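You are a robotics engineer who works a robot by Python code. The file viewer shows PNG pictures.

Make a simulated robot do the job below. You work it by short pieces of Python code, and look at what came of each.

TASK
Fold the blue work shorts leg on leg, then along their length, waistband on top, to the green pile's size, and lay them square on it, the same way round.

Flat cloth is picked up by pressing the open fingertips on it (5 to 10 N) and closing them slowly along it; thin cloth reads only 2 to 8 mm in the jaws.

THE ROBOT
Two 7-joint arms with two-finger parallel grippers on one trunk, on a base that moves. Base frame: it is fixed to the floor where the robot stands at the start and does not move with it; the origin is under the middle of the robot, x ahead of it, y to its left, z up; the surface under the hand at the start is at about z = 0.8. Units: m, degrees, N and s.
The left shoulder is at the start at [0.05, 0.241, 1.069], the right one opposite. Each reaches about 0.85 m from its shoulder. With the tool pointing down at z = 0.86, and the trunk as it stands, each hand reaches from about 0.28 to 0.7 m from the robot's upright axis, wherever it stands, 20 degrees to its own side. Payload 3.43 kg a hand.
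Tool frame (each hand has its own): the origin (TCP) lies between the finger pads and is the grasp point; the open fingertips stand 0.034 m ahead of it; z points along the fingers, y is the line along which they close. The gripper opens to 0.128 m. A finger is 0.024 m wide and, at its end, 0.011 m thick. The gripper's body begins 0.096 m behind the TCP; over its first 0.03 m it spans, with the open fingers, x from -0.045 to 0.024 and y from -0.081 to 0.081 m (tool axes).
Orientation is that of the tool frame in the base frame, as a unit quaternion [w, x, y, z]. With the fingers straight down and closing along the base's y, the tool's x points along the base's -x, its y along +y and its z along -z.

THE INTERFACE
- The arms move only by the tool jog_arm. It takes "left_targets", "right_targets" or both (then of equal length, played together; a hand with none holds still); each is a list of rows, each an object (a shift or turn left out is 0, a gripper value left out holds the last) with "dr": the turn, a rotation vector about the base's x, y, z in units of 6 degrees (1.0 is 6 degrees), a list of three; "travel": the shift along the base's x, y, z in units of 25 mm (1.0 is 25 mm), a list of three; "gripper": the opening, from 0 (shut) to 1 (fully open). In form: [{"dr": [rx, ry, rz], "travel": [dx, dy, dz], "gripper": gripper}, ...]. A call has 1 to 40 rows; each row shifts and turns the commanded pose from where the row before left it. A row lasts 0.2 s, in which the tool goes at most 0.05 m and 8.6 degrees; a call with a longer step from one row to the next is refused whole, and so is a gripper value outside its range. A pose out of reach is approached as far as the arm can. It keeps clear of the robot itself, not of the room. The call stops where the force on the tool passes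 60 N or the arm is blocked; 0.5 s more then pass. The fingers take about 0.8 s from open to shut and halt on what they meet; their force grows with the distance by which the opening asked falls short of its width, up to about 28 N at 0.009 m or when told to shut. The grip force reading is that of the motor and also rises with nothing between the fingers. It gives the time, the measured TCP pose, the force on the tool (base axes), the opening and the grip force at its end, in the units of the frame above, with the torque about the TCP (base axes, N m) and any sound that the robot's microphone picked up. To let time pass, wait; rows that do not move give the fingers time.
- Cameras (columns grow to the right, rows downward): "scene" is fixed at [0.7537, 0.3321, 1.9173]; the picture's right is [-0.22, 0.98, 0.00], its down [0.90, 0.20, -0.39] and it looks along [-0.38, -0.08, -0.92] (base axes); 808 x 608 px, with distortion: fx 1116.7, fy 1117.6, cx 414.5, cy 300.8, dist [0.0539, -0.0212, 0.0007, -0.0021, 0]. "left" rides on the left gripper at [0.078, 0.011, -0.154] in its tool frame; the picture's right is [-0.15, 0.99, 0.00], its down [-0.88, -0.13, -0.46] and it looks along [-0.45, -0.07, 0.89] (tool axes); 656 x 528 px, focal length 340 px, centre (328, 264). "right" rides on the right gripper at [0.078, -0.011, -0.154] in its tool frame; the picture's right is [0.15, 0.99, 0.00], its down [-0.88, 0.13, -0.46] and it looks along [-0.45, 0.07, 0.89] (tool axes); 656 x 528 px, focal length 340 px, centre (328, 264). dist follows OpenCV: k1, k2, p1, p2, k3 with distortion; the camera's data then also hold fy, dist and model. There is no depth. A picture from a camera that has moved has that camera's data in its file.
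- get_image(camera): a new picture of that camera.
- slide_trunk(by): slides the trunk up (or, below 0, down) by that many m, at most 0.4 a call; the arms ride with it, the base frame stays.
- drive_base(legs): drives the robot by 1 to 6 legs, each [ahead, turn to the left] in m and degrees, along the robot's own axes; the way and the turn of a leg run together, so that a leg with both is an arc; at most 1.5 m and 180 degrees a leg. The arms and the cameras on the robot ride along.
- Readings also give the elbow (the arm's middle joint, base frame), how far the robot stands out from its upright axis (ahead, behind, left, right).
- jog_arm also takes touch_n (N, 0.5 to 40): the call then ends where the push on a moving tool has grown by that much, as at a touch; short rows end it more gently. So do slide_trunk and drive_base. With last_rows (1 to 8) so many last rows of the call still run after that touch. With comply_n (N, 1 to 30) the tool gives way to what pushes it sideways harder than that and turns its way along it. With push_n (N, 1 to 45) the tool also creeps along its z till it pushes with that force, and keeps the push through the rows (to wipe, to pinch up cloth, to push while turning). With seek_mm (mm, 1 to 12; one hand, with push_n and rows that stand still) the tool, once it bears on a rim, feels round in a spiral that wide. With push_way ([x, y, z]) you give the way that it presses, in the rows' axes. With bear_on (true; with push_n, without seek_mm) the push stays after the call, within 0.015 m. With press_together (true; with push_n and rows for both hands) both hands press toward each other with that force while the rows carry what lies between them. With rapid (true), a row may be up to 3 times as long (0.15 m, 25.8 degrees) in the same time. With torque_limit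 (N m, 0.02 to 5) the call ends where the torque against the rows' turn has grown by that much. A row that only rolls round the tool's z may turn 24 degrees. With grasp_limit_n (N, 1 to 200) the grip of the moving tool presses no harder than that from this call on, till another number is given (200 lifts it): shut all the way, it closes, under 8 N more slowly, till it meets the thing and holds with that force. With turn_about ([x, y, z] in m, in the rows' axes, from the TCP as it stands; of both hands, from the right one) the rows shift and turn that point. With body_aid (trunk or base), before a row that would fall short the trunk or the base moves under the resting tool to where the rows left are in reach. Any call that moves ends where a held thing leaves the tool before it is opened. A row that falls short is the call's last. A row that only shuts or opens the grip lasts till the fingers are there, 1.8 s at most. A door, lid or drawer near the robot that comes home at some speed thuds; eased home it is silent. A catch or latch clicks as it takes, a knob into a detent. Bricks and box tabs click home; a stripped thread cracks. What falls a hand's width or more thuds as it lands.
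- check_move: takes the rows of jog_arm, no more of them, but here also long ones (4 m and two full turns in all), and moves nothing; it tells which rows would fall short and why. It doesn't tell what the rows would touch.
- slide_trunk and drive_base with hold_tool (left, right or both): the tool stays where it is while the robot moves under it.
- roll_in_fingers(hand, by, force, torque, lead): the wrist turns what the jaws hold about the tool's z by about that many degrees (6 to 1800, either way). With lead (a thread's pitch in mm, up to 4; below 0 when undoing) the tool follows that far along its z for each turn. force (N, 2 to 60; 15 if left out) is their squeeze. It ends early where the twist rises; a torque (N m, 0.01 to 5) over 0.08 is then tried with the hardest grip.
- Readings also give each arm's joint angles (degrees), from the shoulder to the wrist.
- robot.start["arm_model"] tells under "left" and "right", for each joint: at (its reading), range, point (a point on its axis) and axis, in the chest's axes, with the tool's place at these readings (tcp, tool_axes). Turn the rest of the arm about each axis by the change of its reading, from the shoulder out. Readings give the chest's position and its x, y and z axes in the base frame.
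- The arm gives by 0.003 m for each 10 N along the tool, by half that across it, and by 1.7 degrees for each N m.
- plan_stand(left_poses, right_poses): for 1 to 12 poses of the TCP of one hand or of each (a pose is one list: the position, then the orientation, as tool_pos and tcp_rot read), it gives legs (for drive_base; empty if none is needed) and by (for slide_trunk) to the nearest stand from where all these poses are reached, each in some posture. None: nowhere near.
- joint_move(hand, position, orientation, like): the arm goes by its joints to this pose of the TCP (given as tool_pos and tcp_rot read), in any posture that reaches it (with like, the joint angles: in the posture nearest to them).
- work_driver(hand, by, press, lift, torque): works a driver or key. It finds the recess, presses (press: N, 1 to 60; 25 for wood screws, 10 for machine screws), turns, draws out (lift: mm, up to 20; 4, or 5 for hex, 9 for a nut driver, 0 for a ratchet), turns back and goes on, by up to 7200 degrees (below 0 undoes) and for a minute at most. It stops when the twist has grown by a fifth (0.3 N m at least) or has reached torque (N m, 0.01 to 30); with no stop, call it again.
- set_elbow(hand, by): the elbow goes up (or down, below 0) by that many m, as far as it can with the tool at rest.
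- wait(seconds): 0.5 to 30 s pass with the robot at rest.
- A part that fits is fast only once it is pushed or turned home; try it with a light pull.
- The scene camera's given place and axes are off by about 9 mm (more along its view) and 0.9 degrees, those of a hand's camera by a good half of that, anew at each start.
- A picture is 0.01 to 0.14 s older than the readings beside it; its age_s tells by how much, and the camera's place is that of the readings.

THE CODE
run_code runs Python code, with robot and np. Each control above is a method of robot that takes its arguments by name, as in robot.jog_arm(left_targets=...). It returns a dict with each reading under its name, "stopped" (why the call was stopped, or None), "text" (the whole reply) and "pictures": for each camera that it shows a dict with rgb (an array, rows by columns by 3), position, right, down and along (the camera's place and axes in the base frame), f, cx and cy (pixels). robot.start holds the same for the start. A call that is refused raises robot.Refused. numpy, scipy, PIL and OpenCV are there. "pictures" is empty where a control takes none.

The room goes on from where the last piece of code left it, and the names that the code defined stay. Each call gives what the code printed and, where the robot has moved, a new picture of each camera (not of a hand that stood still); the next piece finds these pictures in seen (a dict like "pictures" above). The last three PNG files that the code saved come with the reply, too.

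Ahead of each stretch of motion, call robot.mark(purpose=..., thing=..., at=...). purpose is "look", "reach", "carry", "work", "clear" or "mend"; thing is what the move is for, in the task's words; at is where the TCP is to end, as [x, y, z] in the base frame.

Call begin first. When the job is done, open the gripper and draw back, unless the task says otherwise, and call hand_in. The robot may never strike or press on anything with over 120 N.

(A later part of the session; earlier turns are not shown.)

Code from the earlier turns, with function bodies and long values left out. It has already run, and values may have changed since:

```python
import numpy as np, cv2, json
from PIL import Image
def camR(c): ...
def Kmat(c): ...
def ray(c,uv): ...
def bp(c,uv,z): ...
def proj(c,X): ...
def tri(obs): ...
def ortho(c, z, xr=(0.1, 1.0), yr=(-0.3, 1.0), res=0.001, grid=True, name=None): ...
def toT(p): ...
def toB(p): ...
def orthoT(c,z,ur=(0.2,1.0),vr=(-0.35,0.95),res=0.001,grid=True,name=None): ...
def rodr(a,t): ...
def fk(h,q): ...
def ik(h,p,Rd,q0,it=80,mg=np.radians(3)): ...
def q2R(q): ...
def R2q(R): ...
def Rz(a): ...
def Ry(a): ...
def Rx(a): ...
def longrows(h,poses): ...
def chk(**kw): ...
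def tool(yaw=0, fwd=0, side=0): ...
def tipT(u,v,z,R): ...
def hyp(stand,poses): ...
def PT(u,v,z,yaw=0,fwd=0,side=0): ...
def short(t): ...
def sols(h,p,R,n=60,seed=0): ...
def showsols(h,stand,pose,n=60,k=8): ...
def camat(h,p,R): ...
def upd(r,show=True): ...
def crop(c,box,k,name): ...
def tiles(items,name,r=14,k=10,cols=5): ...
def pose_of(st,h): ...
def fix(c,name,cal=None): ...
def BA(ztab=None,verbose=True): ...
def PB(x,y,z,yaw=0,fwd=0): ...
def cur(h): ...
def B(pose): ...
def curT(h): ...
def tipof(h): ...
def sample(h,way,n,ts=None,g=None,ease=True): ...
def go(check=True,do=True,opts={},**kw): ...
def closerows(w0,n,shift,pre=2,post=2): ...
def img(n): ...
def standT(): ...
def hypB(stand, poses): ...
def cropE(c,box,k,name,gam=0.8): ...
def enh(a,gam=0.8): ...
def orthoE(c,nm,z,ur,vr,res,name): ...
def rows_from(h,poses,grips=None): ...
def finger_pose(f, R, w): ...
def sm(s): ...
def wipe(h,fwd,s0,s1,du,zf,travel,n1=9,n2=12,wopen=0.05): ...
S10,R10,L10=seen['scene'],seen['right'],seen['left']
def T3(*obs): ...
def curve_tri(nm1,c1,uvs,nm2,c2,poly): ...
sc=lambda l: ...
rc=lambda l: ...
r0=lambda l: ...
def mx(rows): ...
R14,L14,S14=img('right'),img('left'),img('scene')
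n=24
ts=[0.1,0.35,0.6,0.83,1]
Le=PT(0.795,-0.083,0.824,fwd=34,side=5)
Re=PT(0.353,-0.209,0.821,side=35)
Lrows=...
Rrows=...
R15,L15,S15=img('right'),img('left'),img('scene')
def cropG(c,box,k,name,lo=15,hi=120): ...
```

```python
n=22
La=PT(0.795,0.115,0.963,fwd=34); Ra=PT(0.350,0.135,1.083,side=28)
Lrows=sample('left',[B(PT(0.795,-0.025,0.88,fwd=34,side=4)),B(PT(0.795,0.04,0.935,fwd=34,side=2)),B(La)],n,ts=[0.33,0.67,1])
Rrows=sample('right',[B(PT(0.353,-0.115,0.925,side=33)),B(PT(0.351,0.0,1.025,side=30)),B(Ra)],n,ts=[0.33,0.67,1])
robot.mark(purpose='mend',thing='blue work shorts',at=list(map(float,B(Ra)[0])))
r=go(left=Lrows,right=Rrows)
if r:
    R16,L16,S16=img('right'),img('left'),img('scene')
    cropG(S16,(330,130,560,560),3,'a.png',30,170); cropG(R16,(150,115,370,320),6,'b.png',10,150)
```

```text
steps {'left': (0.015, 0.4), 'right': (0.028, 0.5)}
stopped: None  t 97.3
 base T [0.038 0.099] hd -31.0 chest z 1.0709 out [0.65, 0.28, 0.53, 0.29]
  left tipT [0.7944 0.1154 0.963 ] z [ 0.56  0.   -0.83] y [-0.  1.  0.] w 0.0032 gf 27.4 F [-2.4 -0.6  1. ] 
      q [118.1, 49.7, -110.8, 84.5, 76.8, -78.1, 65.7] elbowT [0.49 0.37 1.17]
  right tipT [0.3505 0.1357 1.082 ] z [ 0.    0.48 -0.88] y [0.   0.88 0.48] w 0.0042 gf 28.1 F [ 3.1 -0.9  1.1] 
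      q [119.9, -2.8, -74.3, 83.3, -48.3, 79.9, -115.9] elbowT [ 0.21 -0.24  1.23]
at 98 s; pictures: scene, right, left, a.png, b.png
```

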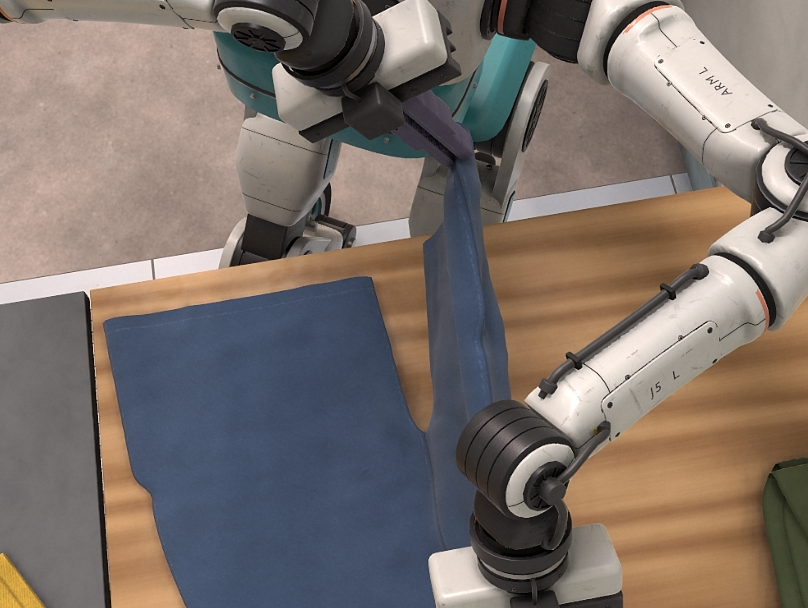

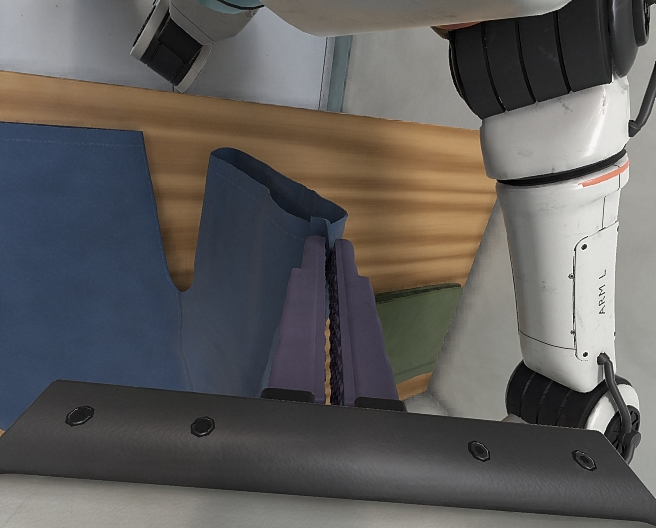

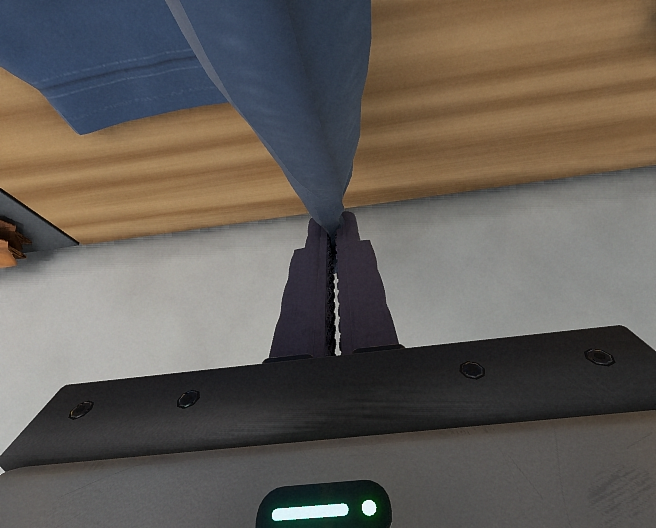

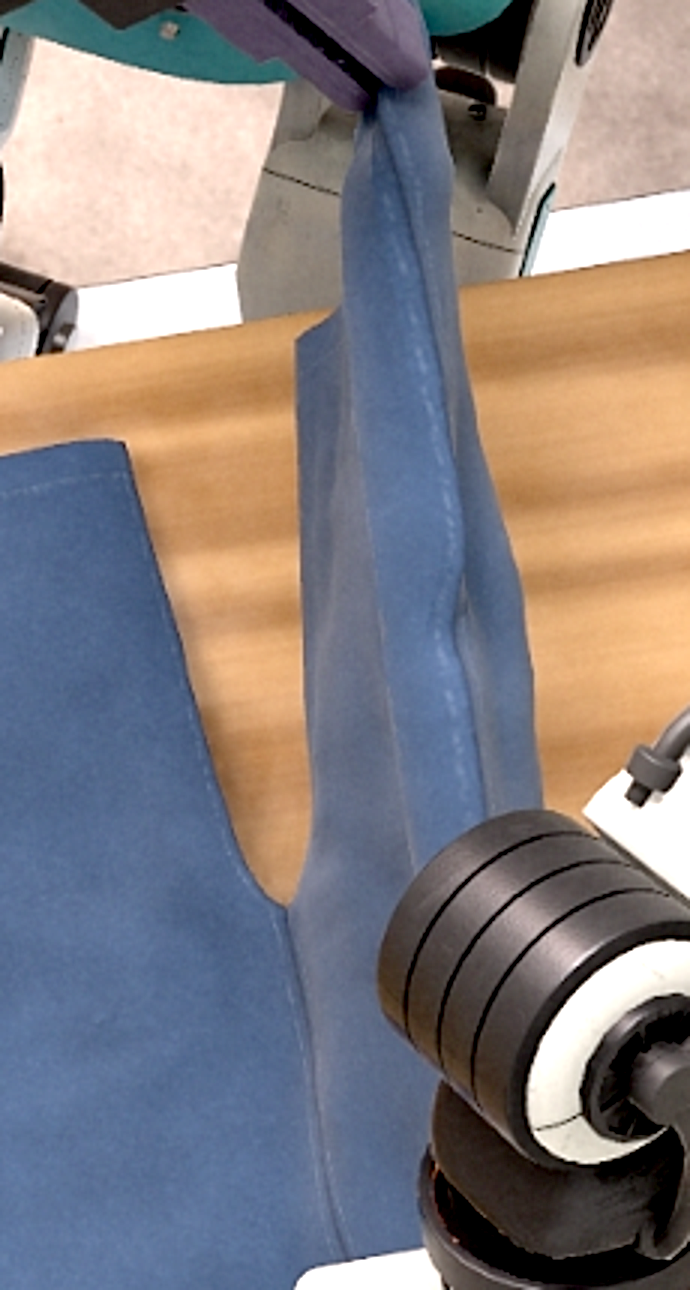

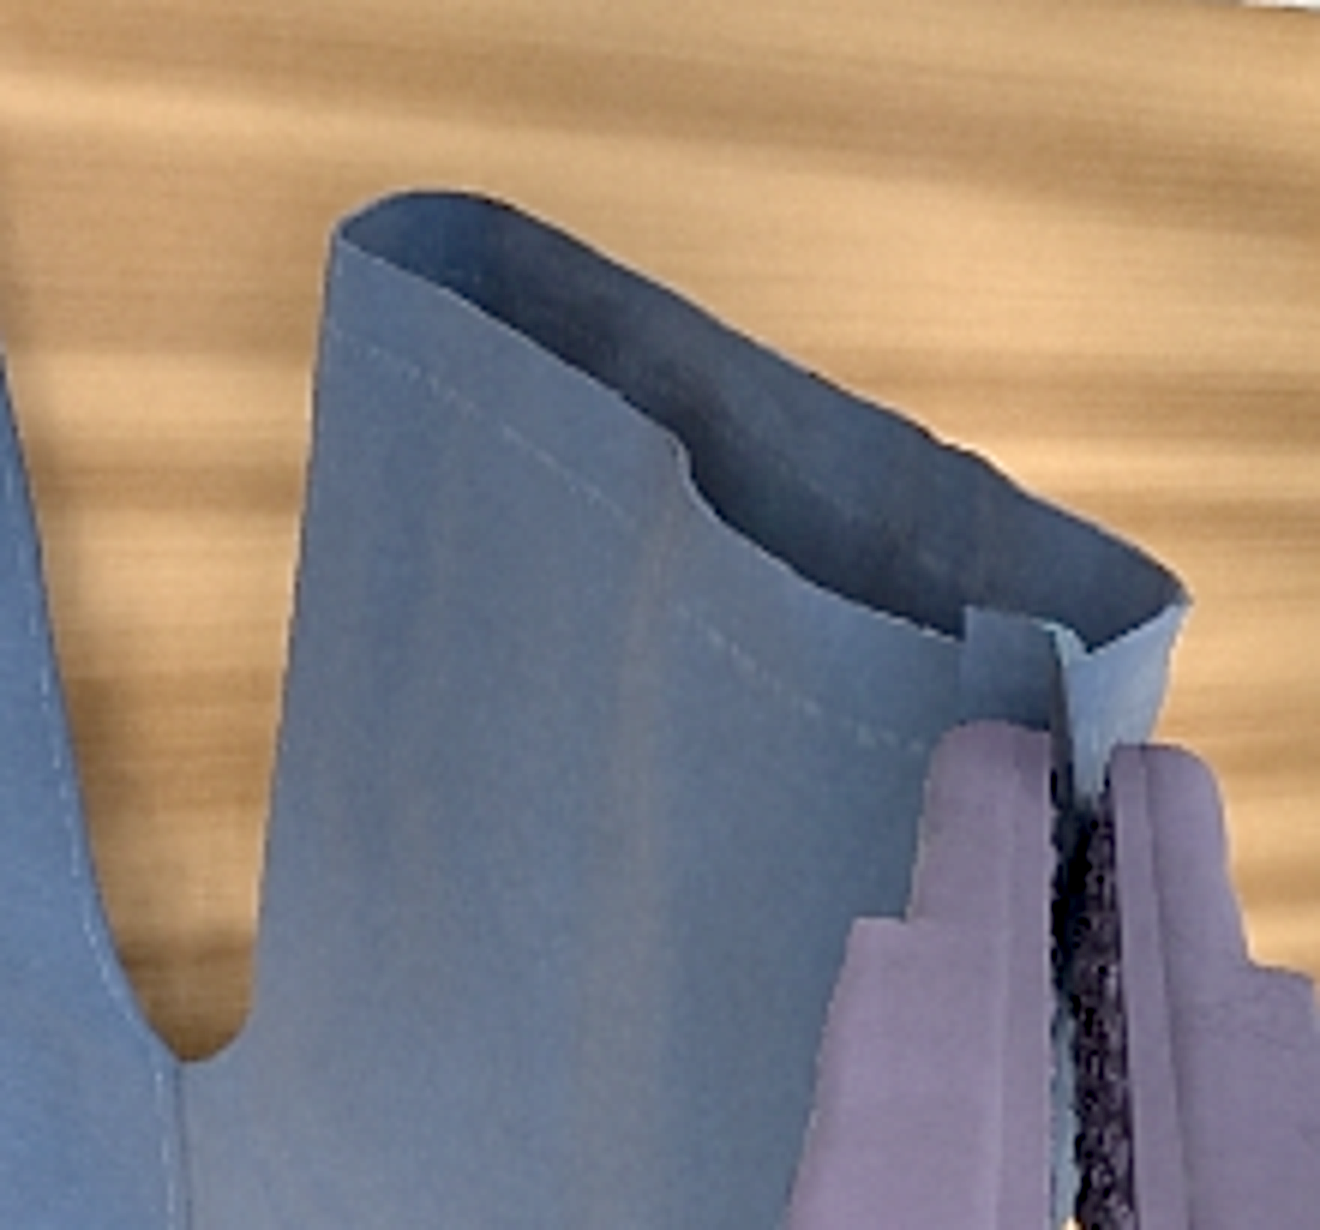

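```python
a=T3(('right',R16,(205.8,154.2)),('scene',S16,(428.3,244)));print('corner',a,np.linalg.norm(a[0]-tipof('right')))
b=T3(('right',R16,(180.8,292)),('scene',S16,(426,432.3)));print('crotch',b,np.linalg.norm(b[0]-tipof('right')),'inseam',np.linalg.norm(a[0]-b[0]))
c_=T3(('right',R16,(142.5,131.5)),('scene',S16,(371.7,277)));print('lower inner',c_,np.linalg.norm(c_[0]-b[0]))
print('apex of ridge at hem?',np.round(proj(fix(R16,'right'),toB(tipof('right')+np.array([-0.024,0,0])-0.023*curT('right')[1][:,2]))))
print('waistR',toT(bp(fix(L16,'left'),(80,134),0.808)[0]))
```

```text
corner (array([0.3347, 0.1106, 0.8722]), np.float64(4.3)) 0.21189418906817853
crotch (array([0.517 , 0.0789, 0.8337]), np.float64(0.1)) 0.3043329776938868 inseam 0.18899849205747649
lower inner (array([0.3283, 0.0545, 0.8008]), np.float64(0.3)) 0.19309443285605107
apex of ridge at hem? [[334. 233.]]
waistR [ 0.81370231 -0.10508173  0.808     ]
at 98 s; pictures: none, as the robot has not moved
```

```python
n=26
ts=[0.13,0.27,0.48,0.74,0.9,1]
Le=PT(0.795,-0.066,0.83,fwd=34); Re=PT(0.353,-0.166,0.815,side=0)
Lrows=sample('left',[B(PT(0.795,v,0.808+h,fwd=34)) for v,h in[(0.105,0.135),(0.085,0.12),(0.04,0.09),(-0.01,0.055),(-0.045,0.035)]]+[B(Le)],n,ts=ts)
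Rrows=sample('right',[B(PT(0.35,v,0.80+h,side=s)) for v,h,s in[(0.125,0.228,27),(0.088,0.19,25),(0.02,0.138,19),(-0.07,0.07,10),(-0.13,0.035,4)]]+[B(Re)],n,ts=ts)
robot.mark(purpose='mend',thing='blue work shorts',at=list(map(float,B(Re)[0])))
r=go(left=Lrows,right=Rrows)
if r:
    R17,L17,S17=img('right'),img('left'),img('scene')
    orthoE(S17,'scene',0.81,(0.27,0.72),(-0.3,0.2),0.0005,'a.png')
    cropE(R17,(200,170,560,410),4,'b.png')
```

```text
steps {'left': (0.014, 0.1), 'right': (0.021, 1.7)}
stopped: None  t 103.7
 base T [0.038 0.099] hd -31.0 chest z 1.0699 out [0.74, 0.28, 0.4, 0.41]
  left tipT [ 0.796  -0.066   0.8302] z [ 0.56 -0.   -0.83] y [ 0.  1. -0.] w 0.0032 gf 28.3 F [-1.3  1.3  0.7] 
      q [98.5, 18.9, -111.7, 57.0, 73.9, -67.1, 75.8] elbowT [0.51 0.2  1.11]
  right tipT [ 0.3524 -0.1658  0.8159] z [-0. -0. -1.] y [-0.01  1.   -0.  ] w 0.004 gf 28.2 F [0.8 1.3 1.3] 
      q [106.9, 24.4, -106.1, 107.6, -77.8, 77.2, -131.7] elbowT [ 0.14 -0.37  1.15]
at 104 s; pictures: scene, right, left, a.png, b.png
```

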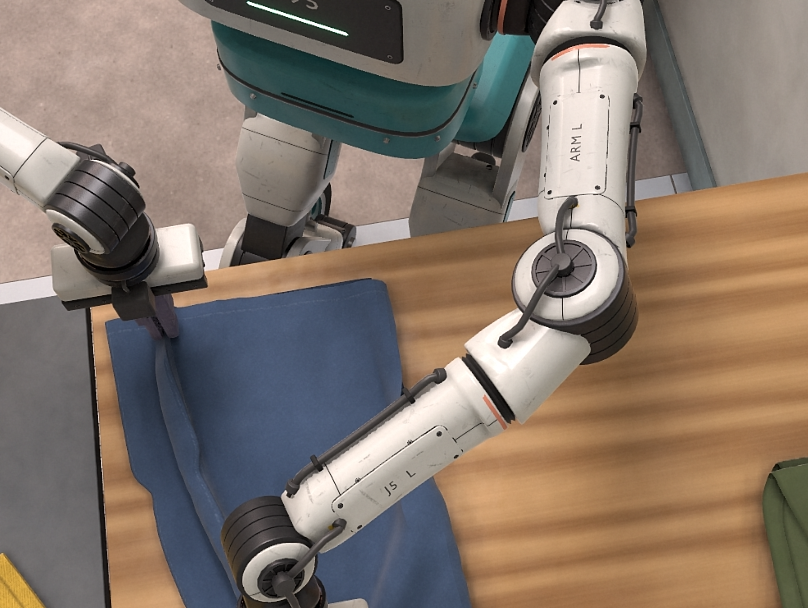

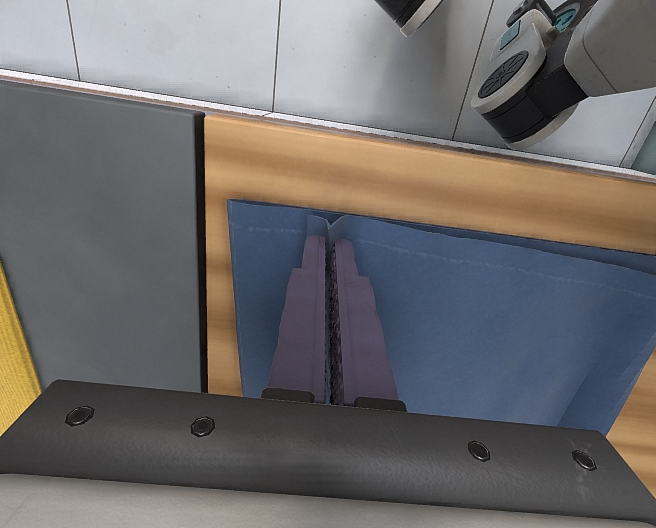

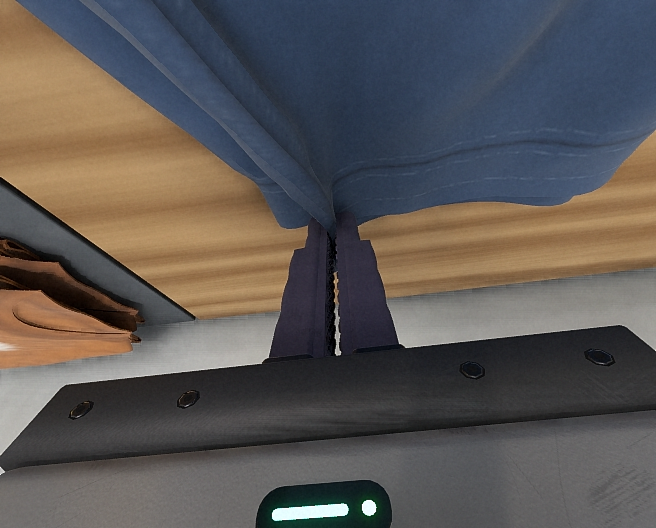

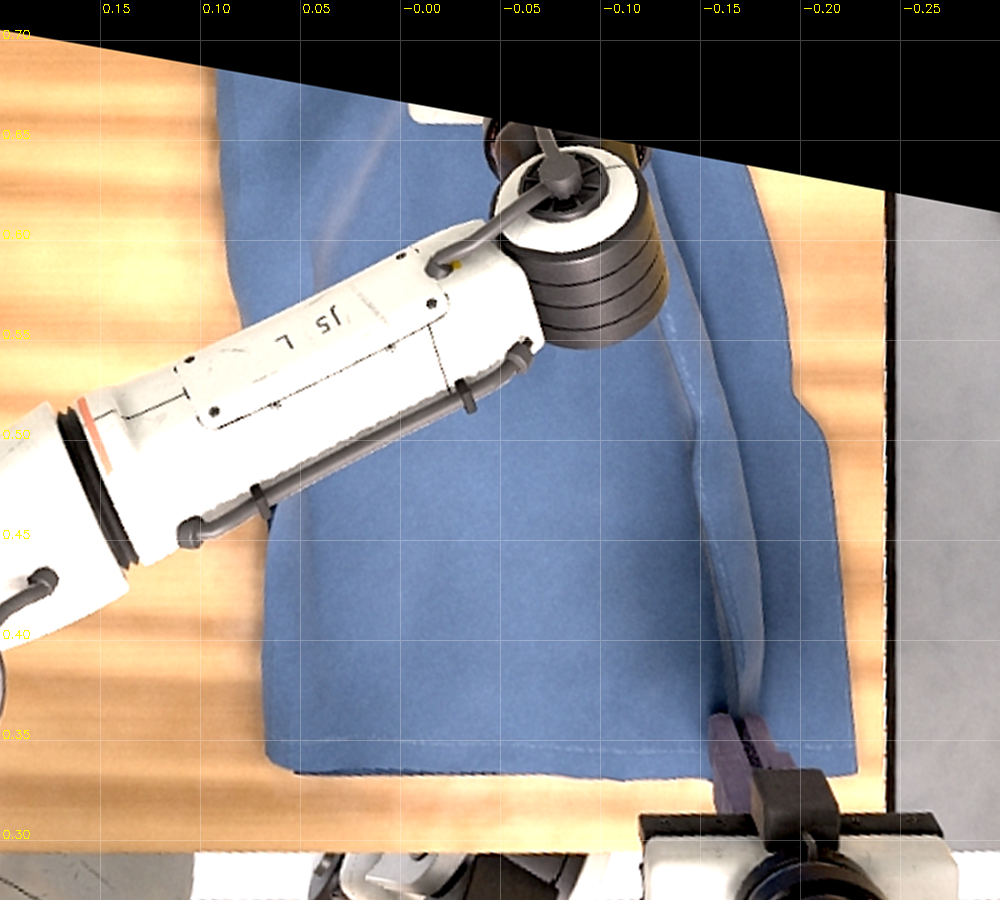

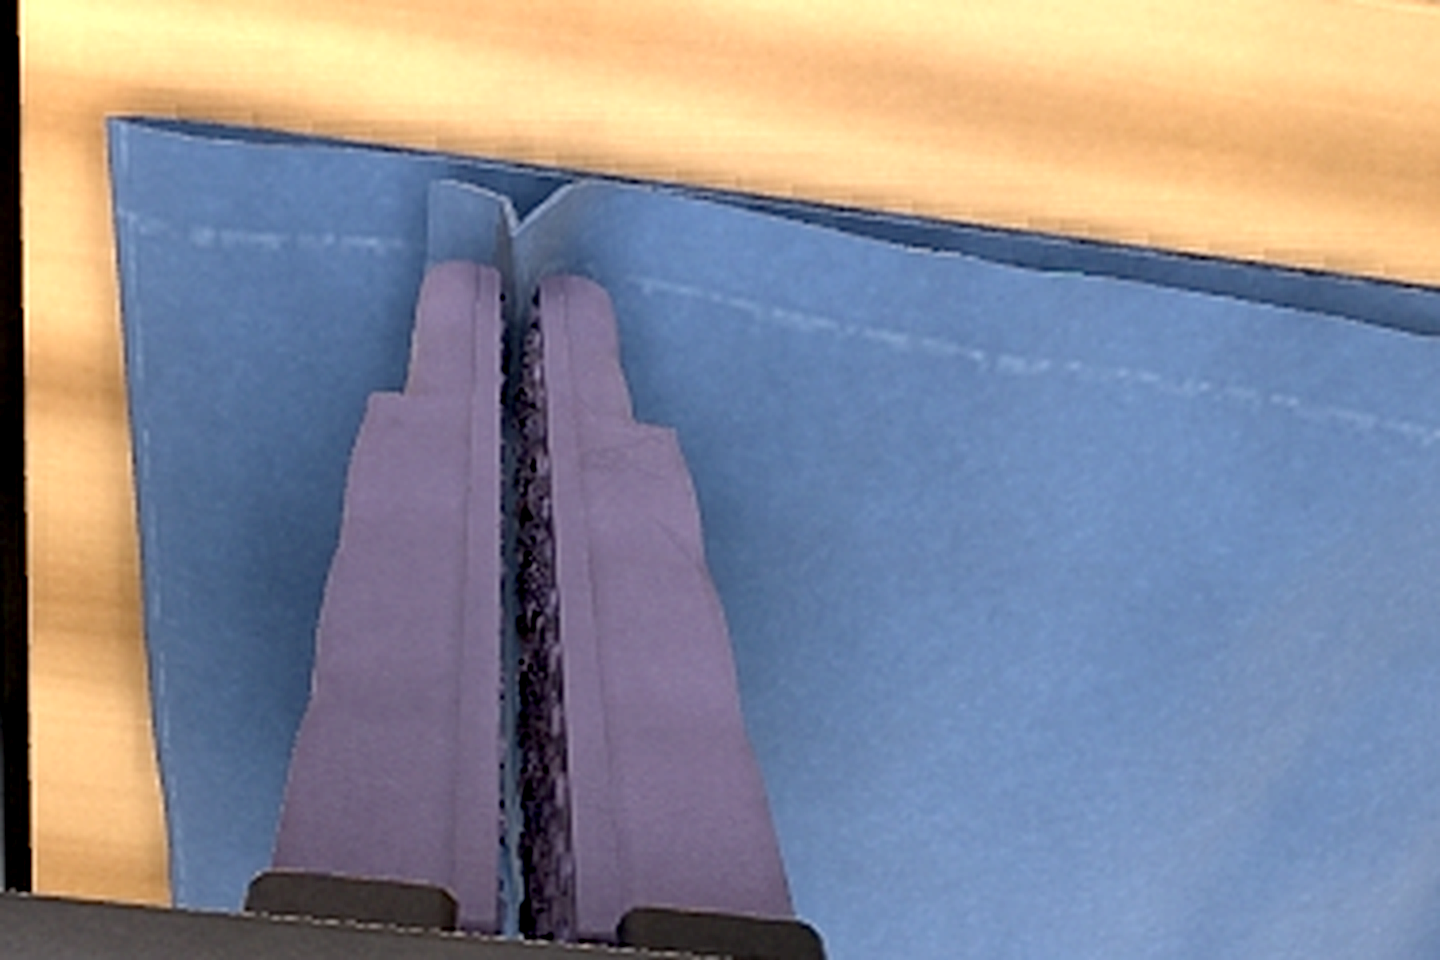

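```python
rows=[dict(travel=[0,0,0.04],gripper=g/0.128) for g in(0.012,0.022,0.032,0.04)]+[dict(gripper=0.04/0.128)]
r=go(right=rows,check=False)
R18,S18=img('right'),img('scene')
cropE(R18,(200,170,500,410),4,'a.png')
cropE(S18,(100,270,260,520),5,'b.png')
```

```text
steps {'right': (0.001, 0.0)}
stopped: None  t 104.9
 base T [0.038 0.099] hd -31.0 chest z 1.0698 out [0.74, 0.28, 0.4, 0.42]
  left tipT [ 0.796  -0.0657  0.8301] z [ 0.56 -0.01 -0.83] y [ 0.    1.   -0.01] w 0.0032 gf 28.0 F [-0.6  1.1  0.8] 
      q [98.5, 18.9, -111.7, 57.1, 73.9, -67.0, 76.0] elbowT [0.51 0.2  1.11]
  right tipT [ 0.3519 -0.1667  0.8195] z [-0. -0. -1.] y [-0.01  1.   -0.  ] w 0.04 gf 0.1 F [-0.8  1.3  0.7] 
      q [107.2, 24.7, -105.8, 107.7, -77.5, 77.6, -131.9] elbowT [ 0.14 -0.37  1.15]
at 105 s; pictures: scene, right, a.png, b.png
```

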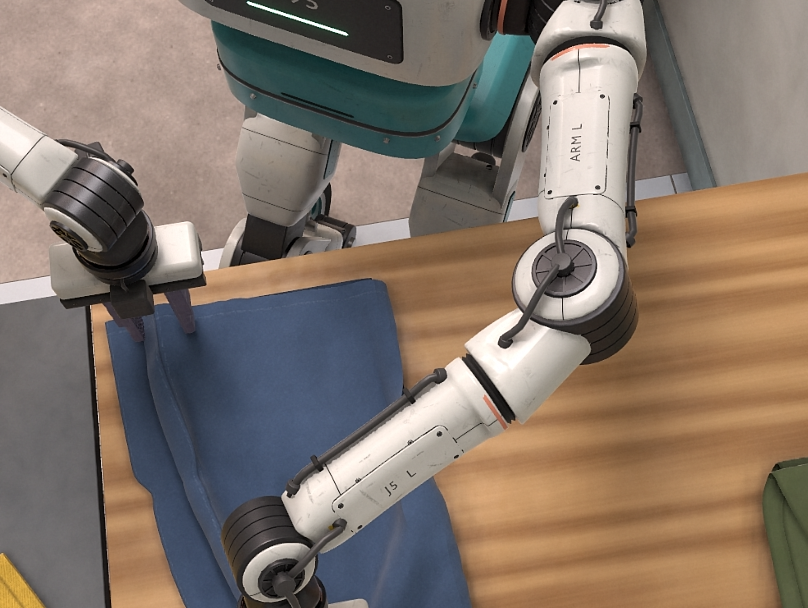

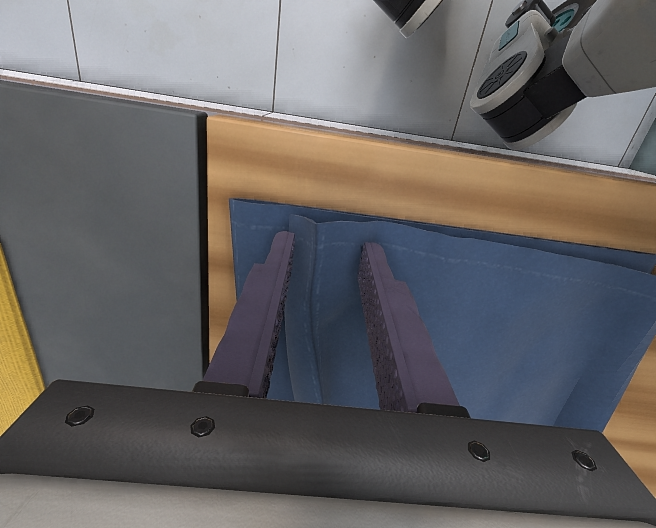

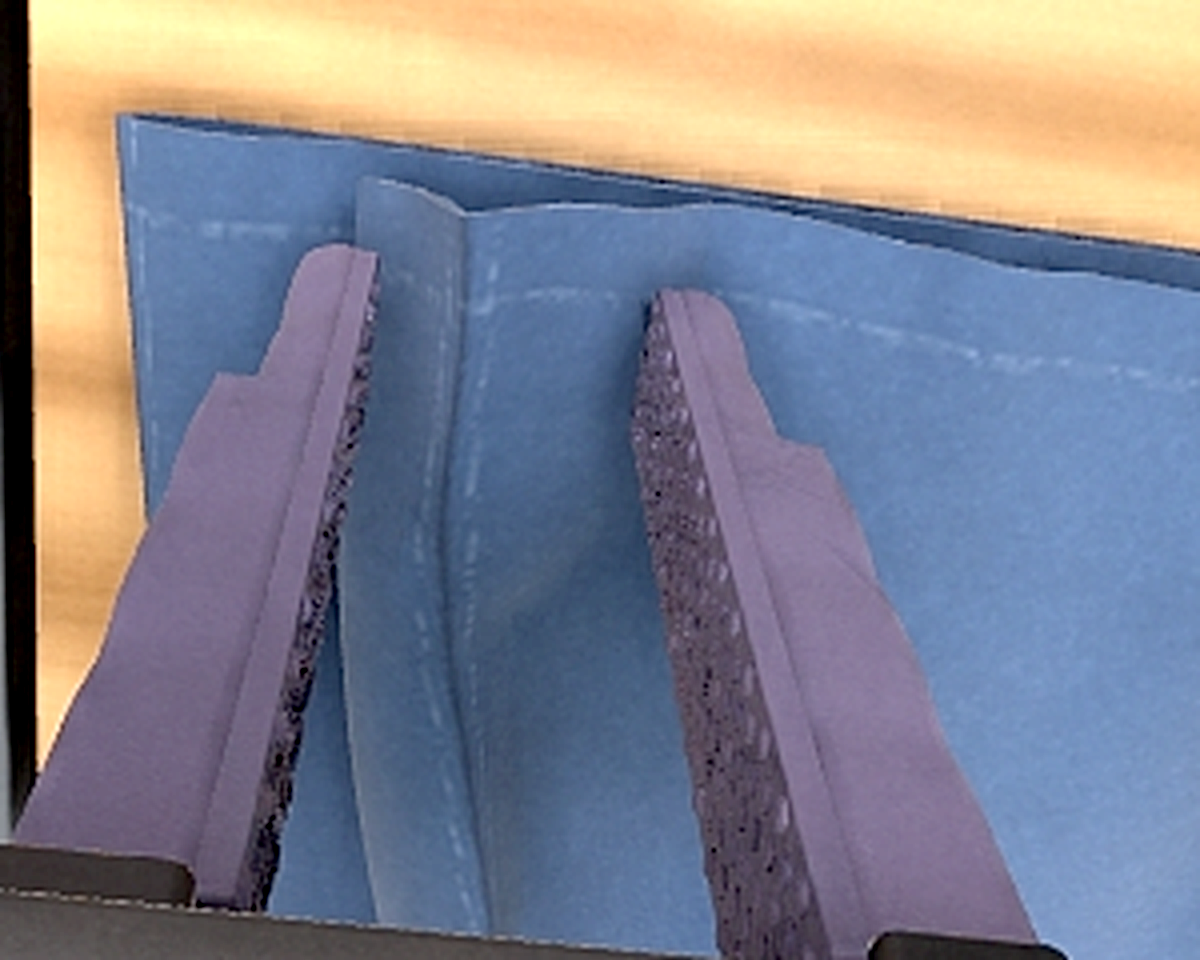

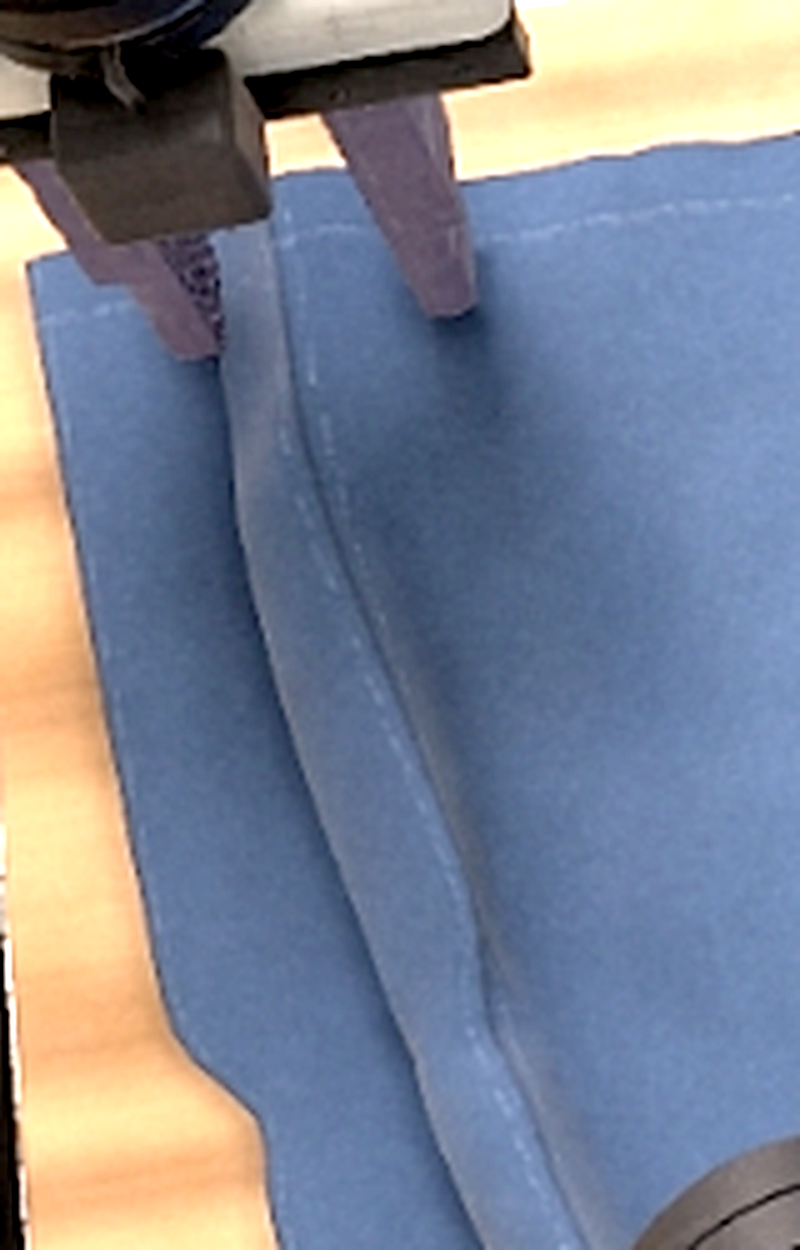

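```python
Rg=PT(0.40,-0.164,0.8205)
Rrows=sample('right',[B(PT(0.375,-0.168,0.824)),B(Rg)],6,g=0.044/0.128)+closerows(0.044,7,[0,0,0],pre=0)
robot.mark(purpose='mend',thing='blue work shorts',at=list(map(float,B(Rg)[0])))
r=go(right=Rrows)
R19,S19=img('right'),img('scene')
cropE(R19,(200,140,500,410),4,'a.png')
cropE(S19,(100,270,260,520),5,'b.png')
```

```text
steps {'right': (0.01, 0.2)}
stopped: None  t 109.3
 base T [0.038 0.099] hd -31.0 chest z 1.0698 out [0.74, 0.28, 0.4, 0.38]
  left tipT [ 0.7959 -0.0657  0.8301] z [ 0.56 -0.   -0.83] y [ 0.  1. -0.] w 0.0032 gf 27.8 F [-0.7  1.2  1. ] 
      q [98.5, 18.9, -111.7, 57.1, 73.9, -67.0, 76.0] elbowT [0.51 0.2  1.11]
  right tipT [ 0.4001 -0.1635  0.821 ] z [-0. -0. -1.] y [ 0.  1. -0.] w 0.0022 gf 27.6 F [-2.1  1.9  2.5] 
      q [105.0, 18.1, -104.6, 95.3, -76.5, 79.3, -136.7] elbowT [ 0.17 -0.35  1.14]
at 109 s; pictures: scene, right, a.png, b.png
```

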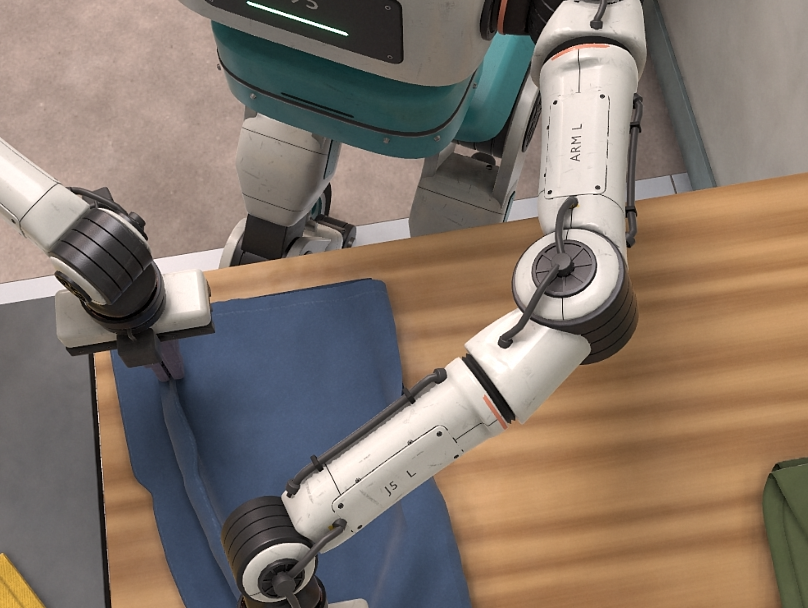

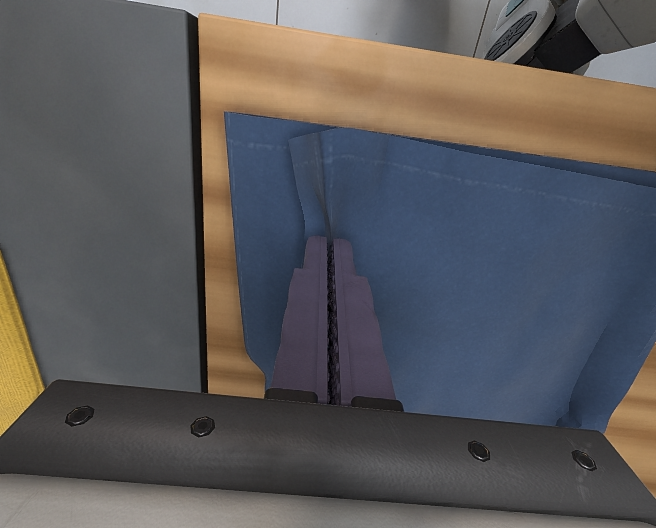

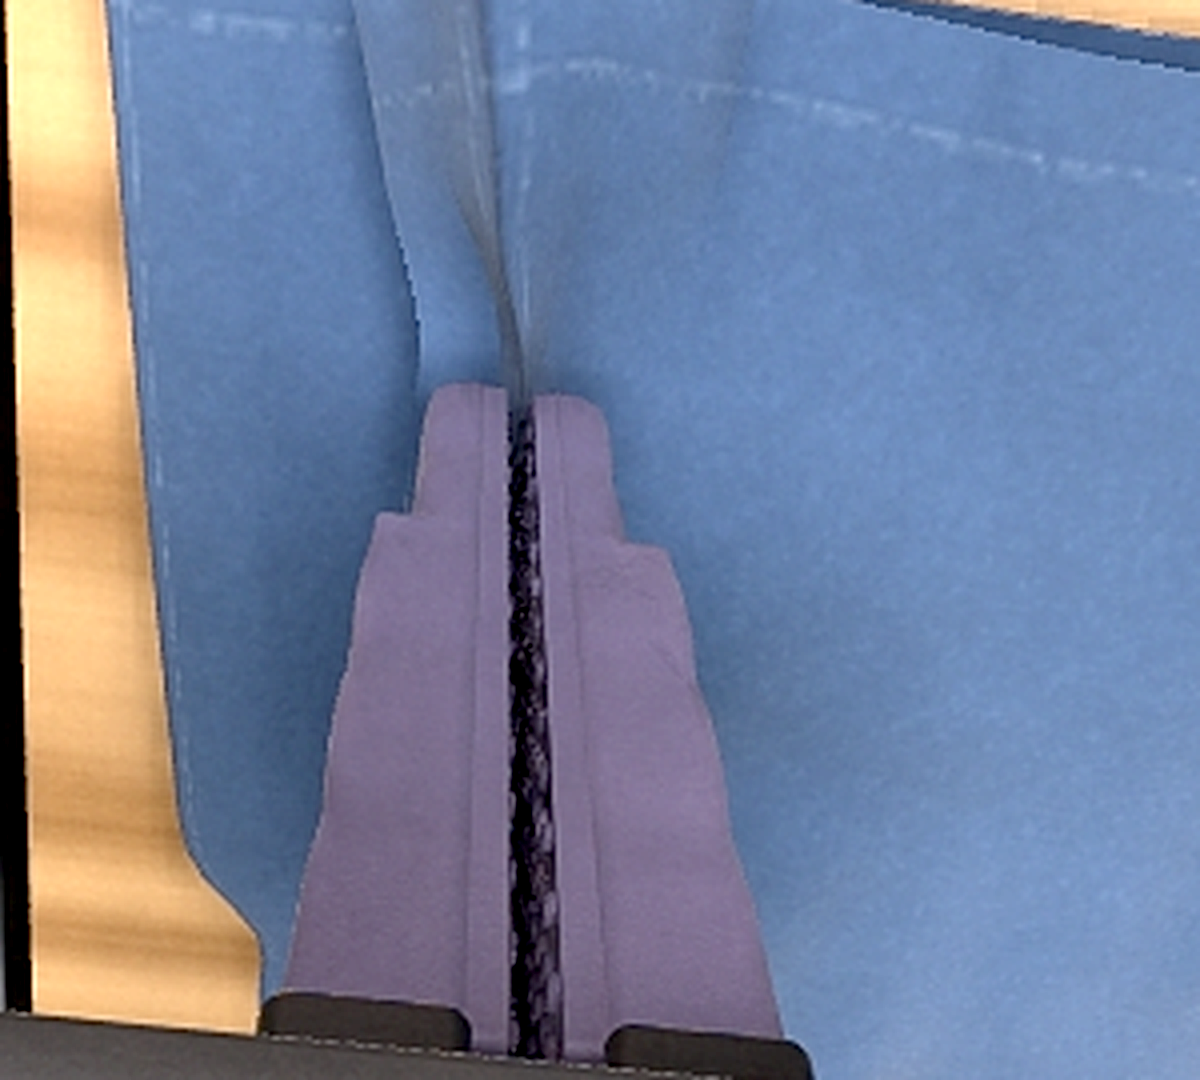

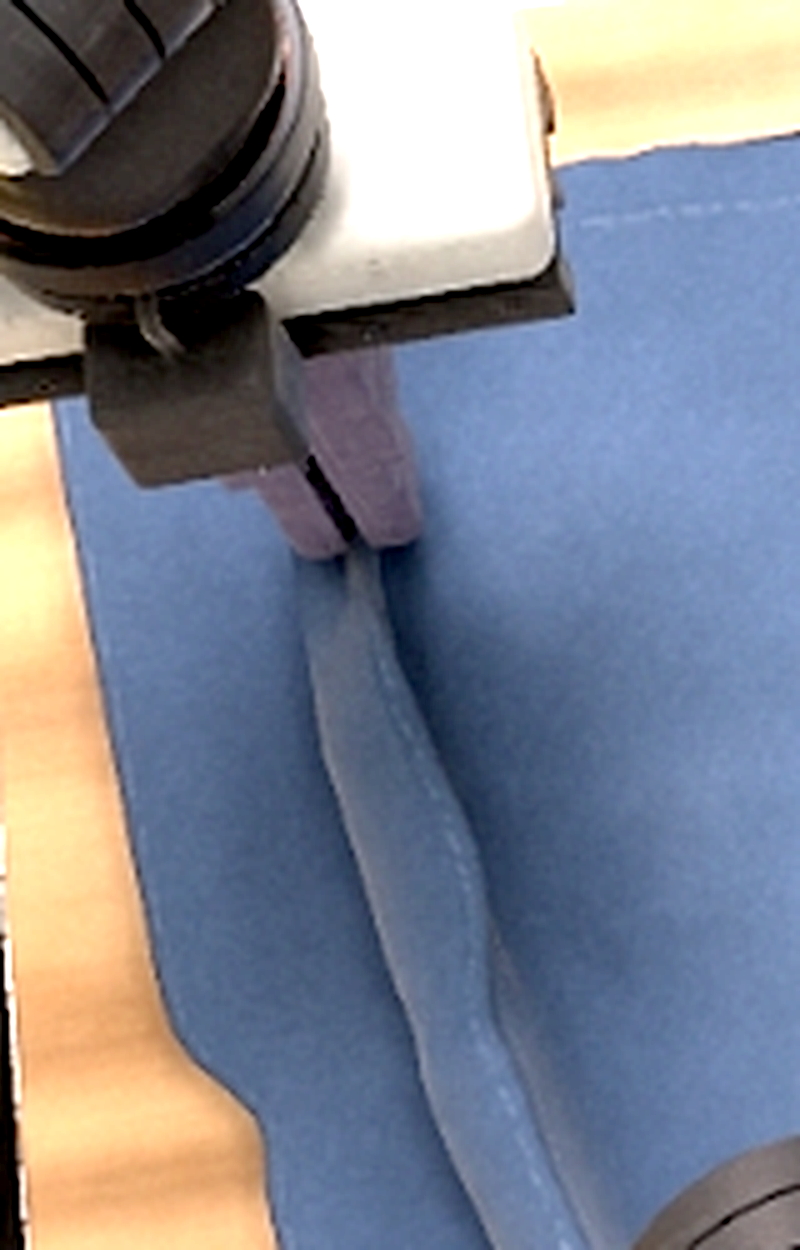

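```python
n=12
Le=PT(0.795,-0.085,0.825,fwd=34,side=5); Re=PT(0.399,-0.203,0.823,side=32)
Lrows=sample('left',[B(Le)],n); Rrows=sample('right',[B(Re)],n)
robot.mark(purpose='mend',thing='blue work shorts',at=list(map(float,B(Re)[0])))
r=go(left=Lrows,right=Rrows)
if r:
    R20,L20,S20=img('right'),img('left'),img('scene')
    orthoE(S20,'scene',0.81,(0.27,0.72),(-0.3,0.2),0.0005,'a.png')
    cropE(R20,(240,100,600,410),4,'b.png')
```

```text
steps {'left': (0.002, 0.6), 'right': (0.006, 3.5)}
stopped: None  t 112.2
 base T [0.038 0.099] hd -31.0 chest z 1.07 out [0.75, 0.28, 0.35, 0.47]
  left tipT [ 0.7948 -0.0848  0.8249] z [ 0.56  0.07 -0.82] y [-0.    1.    0.09] w 0.0032 gf 28.2 F [-0.   0.7  0.5] 
      q [95.9, 9.9, -111.8, 44.6, 74.7, -70.5, 70.5] elbowT [0.49 0.15 1.09]
  right tipT [ 0.3986 -0.2024  0.823 ] z [-0.    0.53 -0.85] y [-0.    0.85  0.53] w 0.0022 gf 28.3 F [2.5 1.9 1.8] 
      q [91.0, 35.1, -94.9, 82.3, -57.3, 78.0, -168.3] elbowT [ 0.11 -0.41  1.07]
at 112 s; pictures: scene, right, left, a.png, b.png
```

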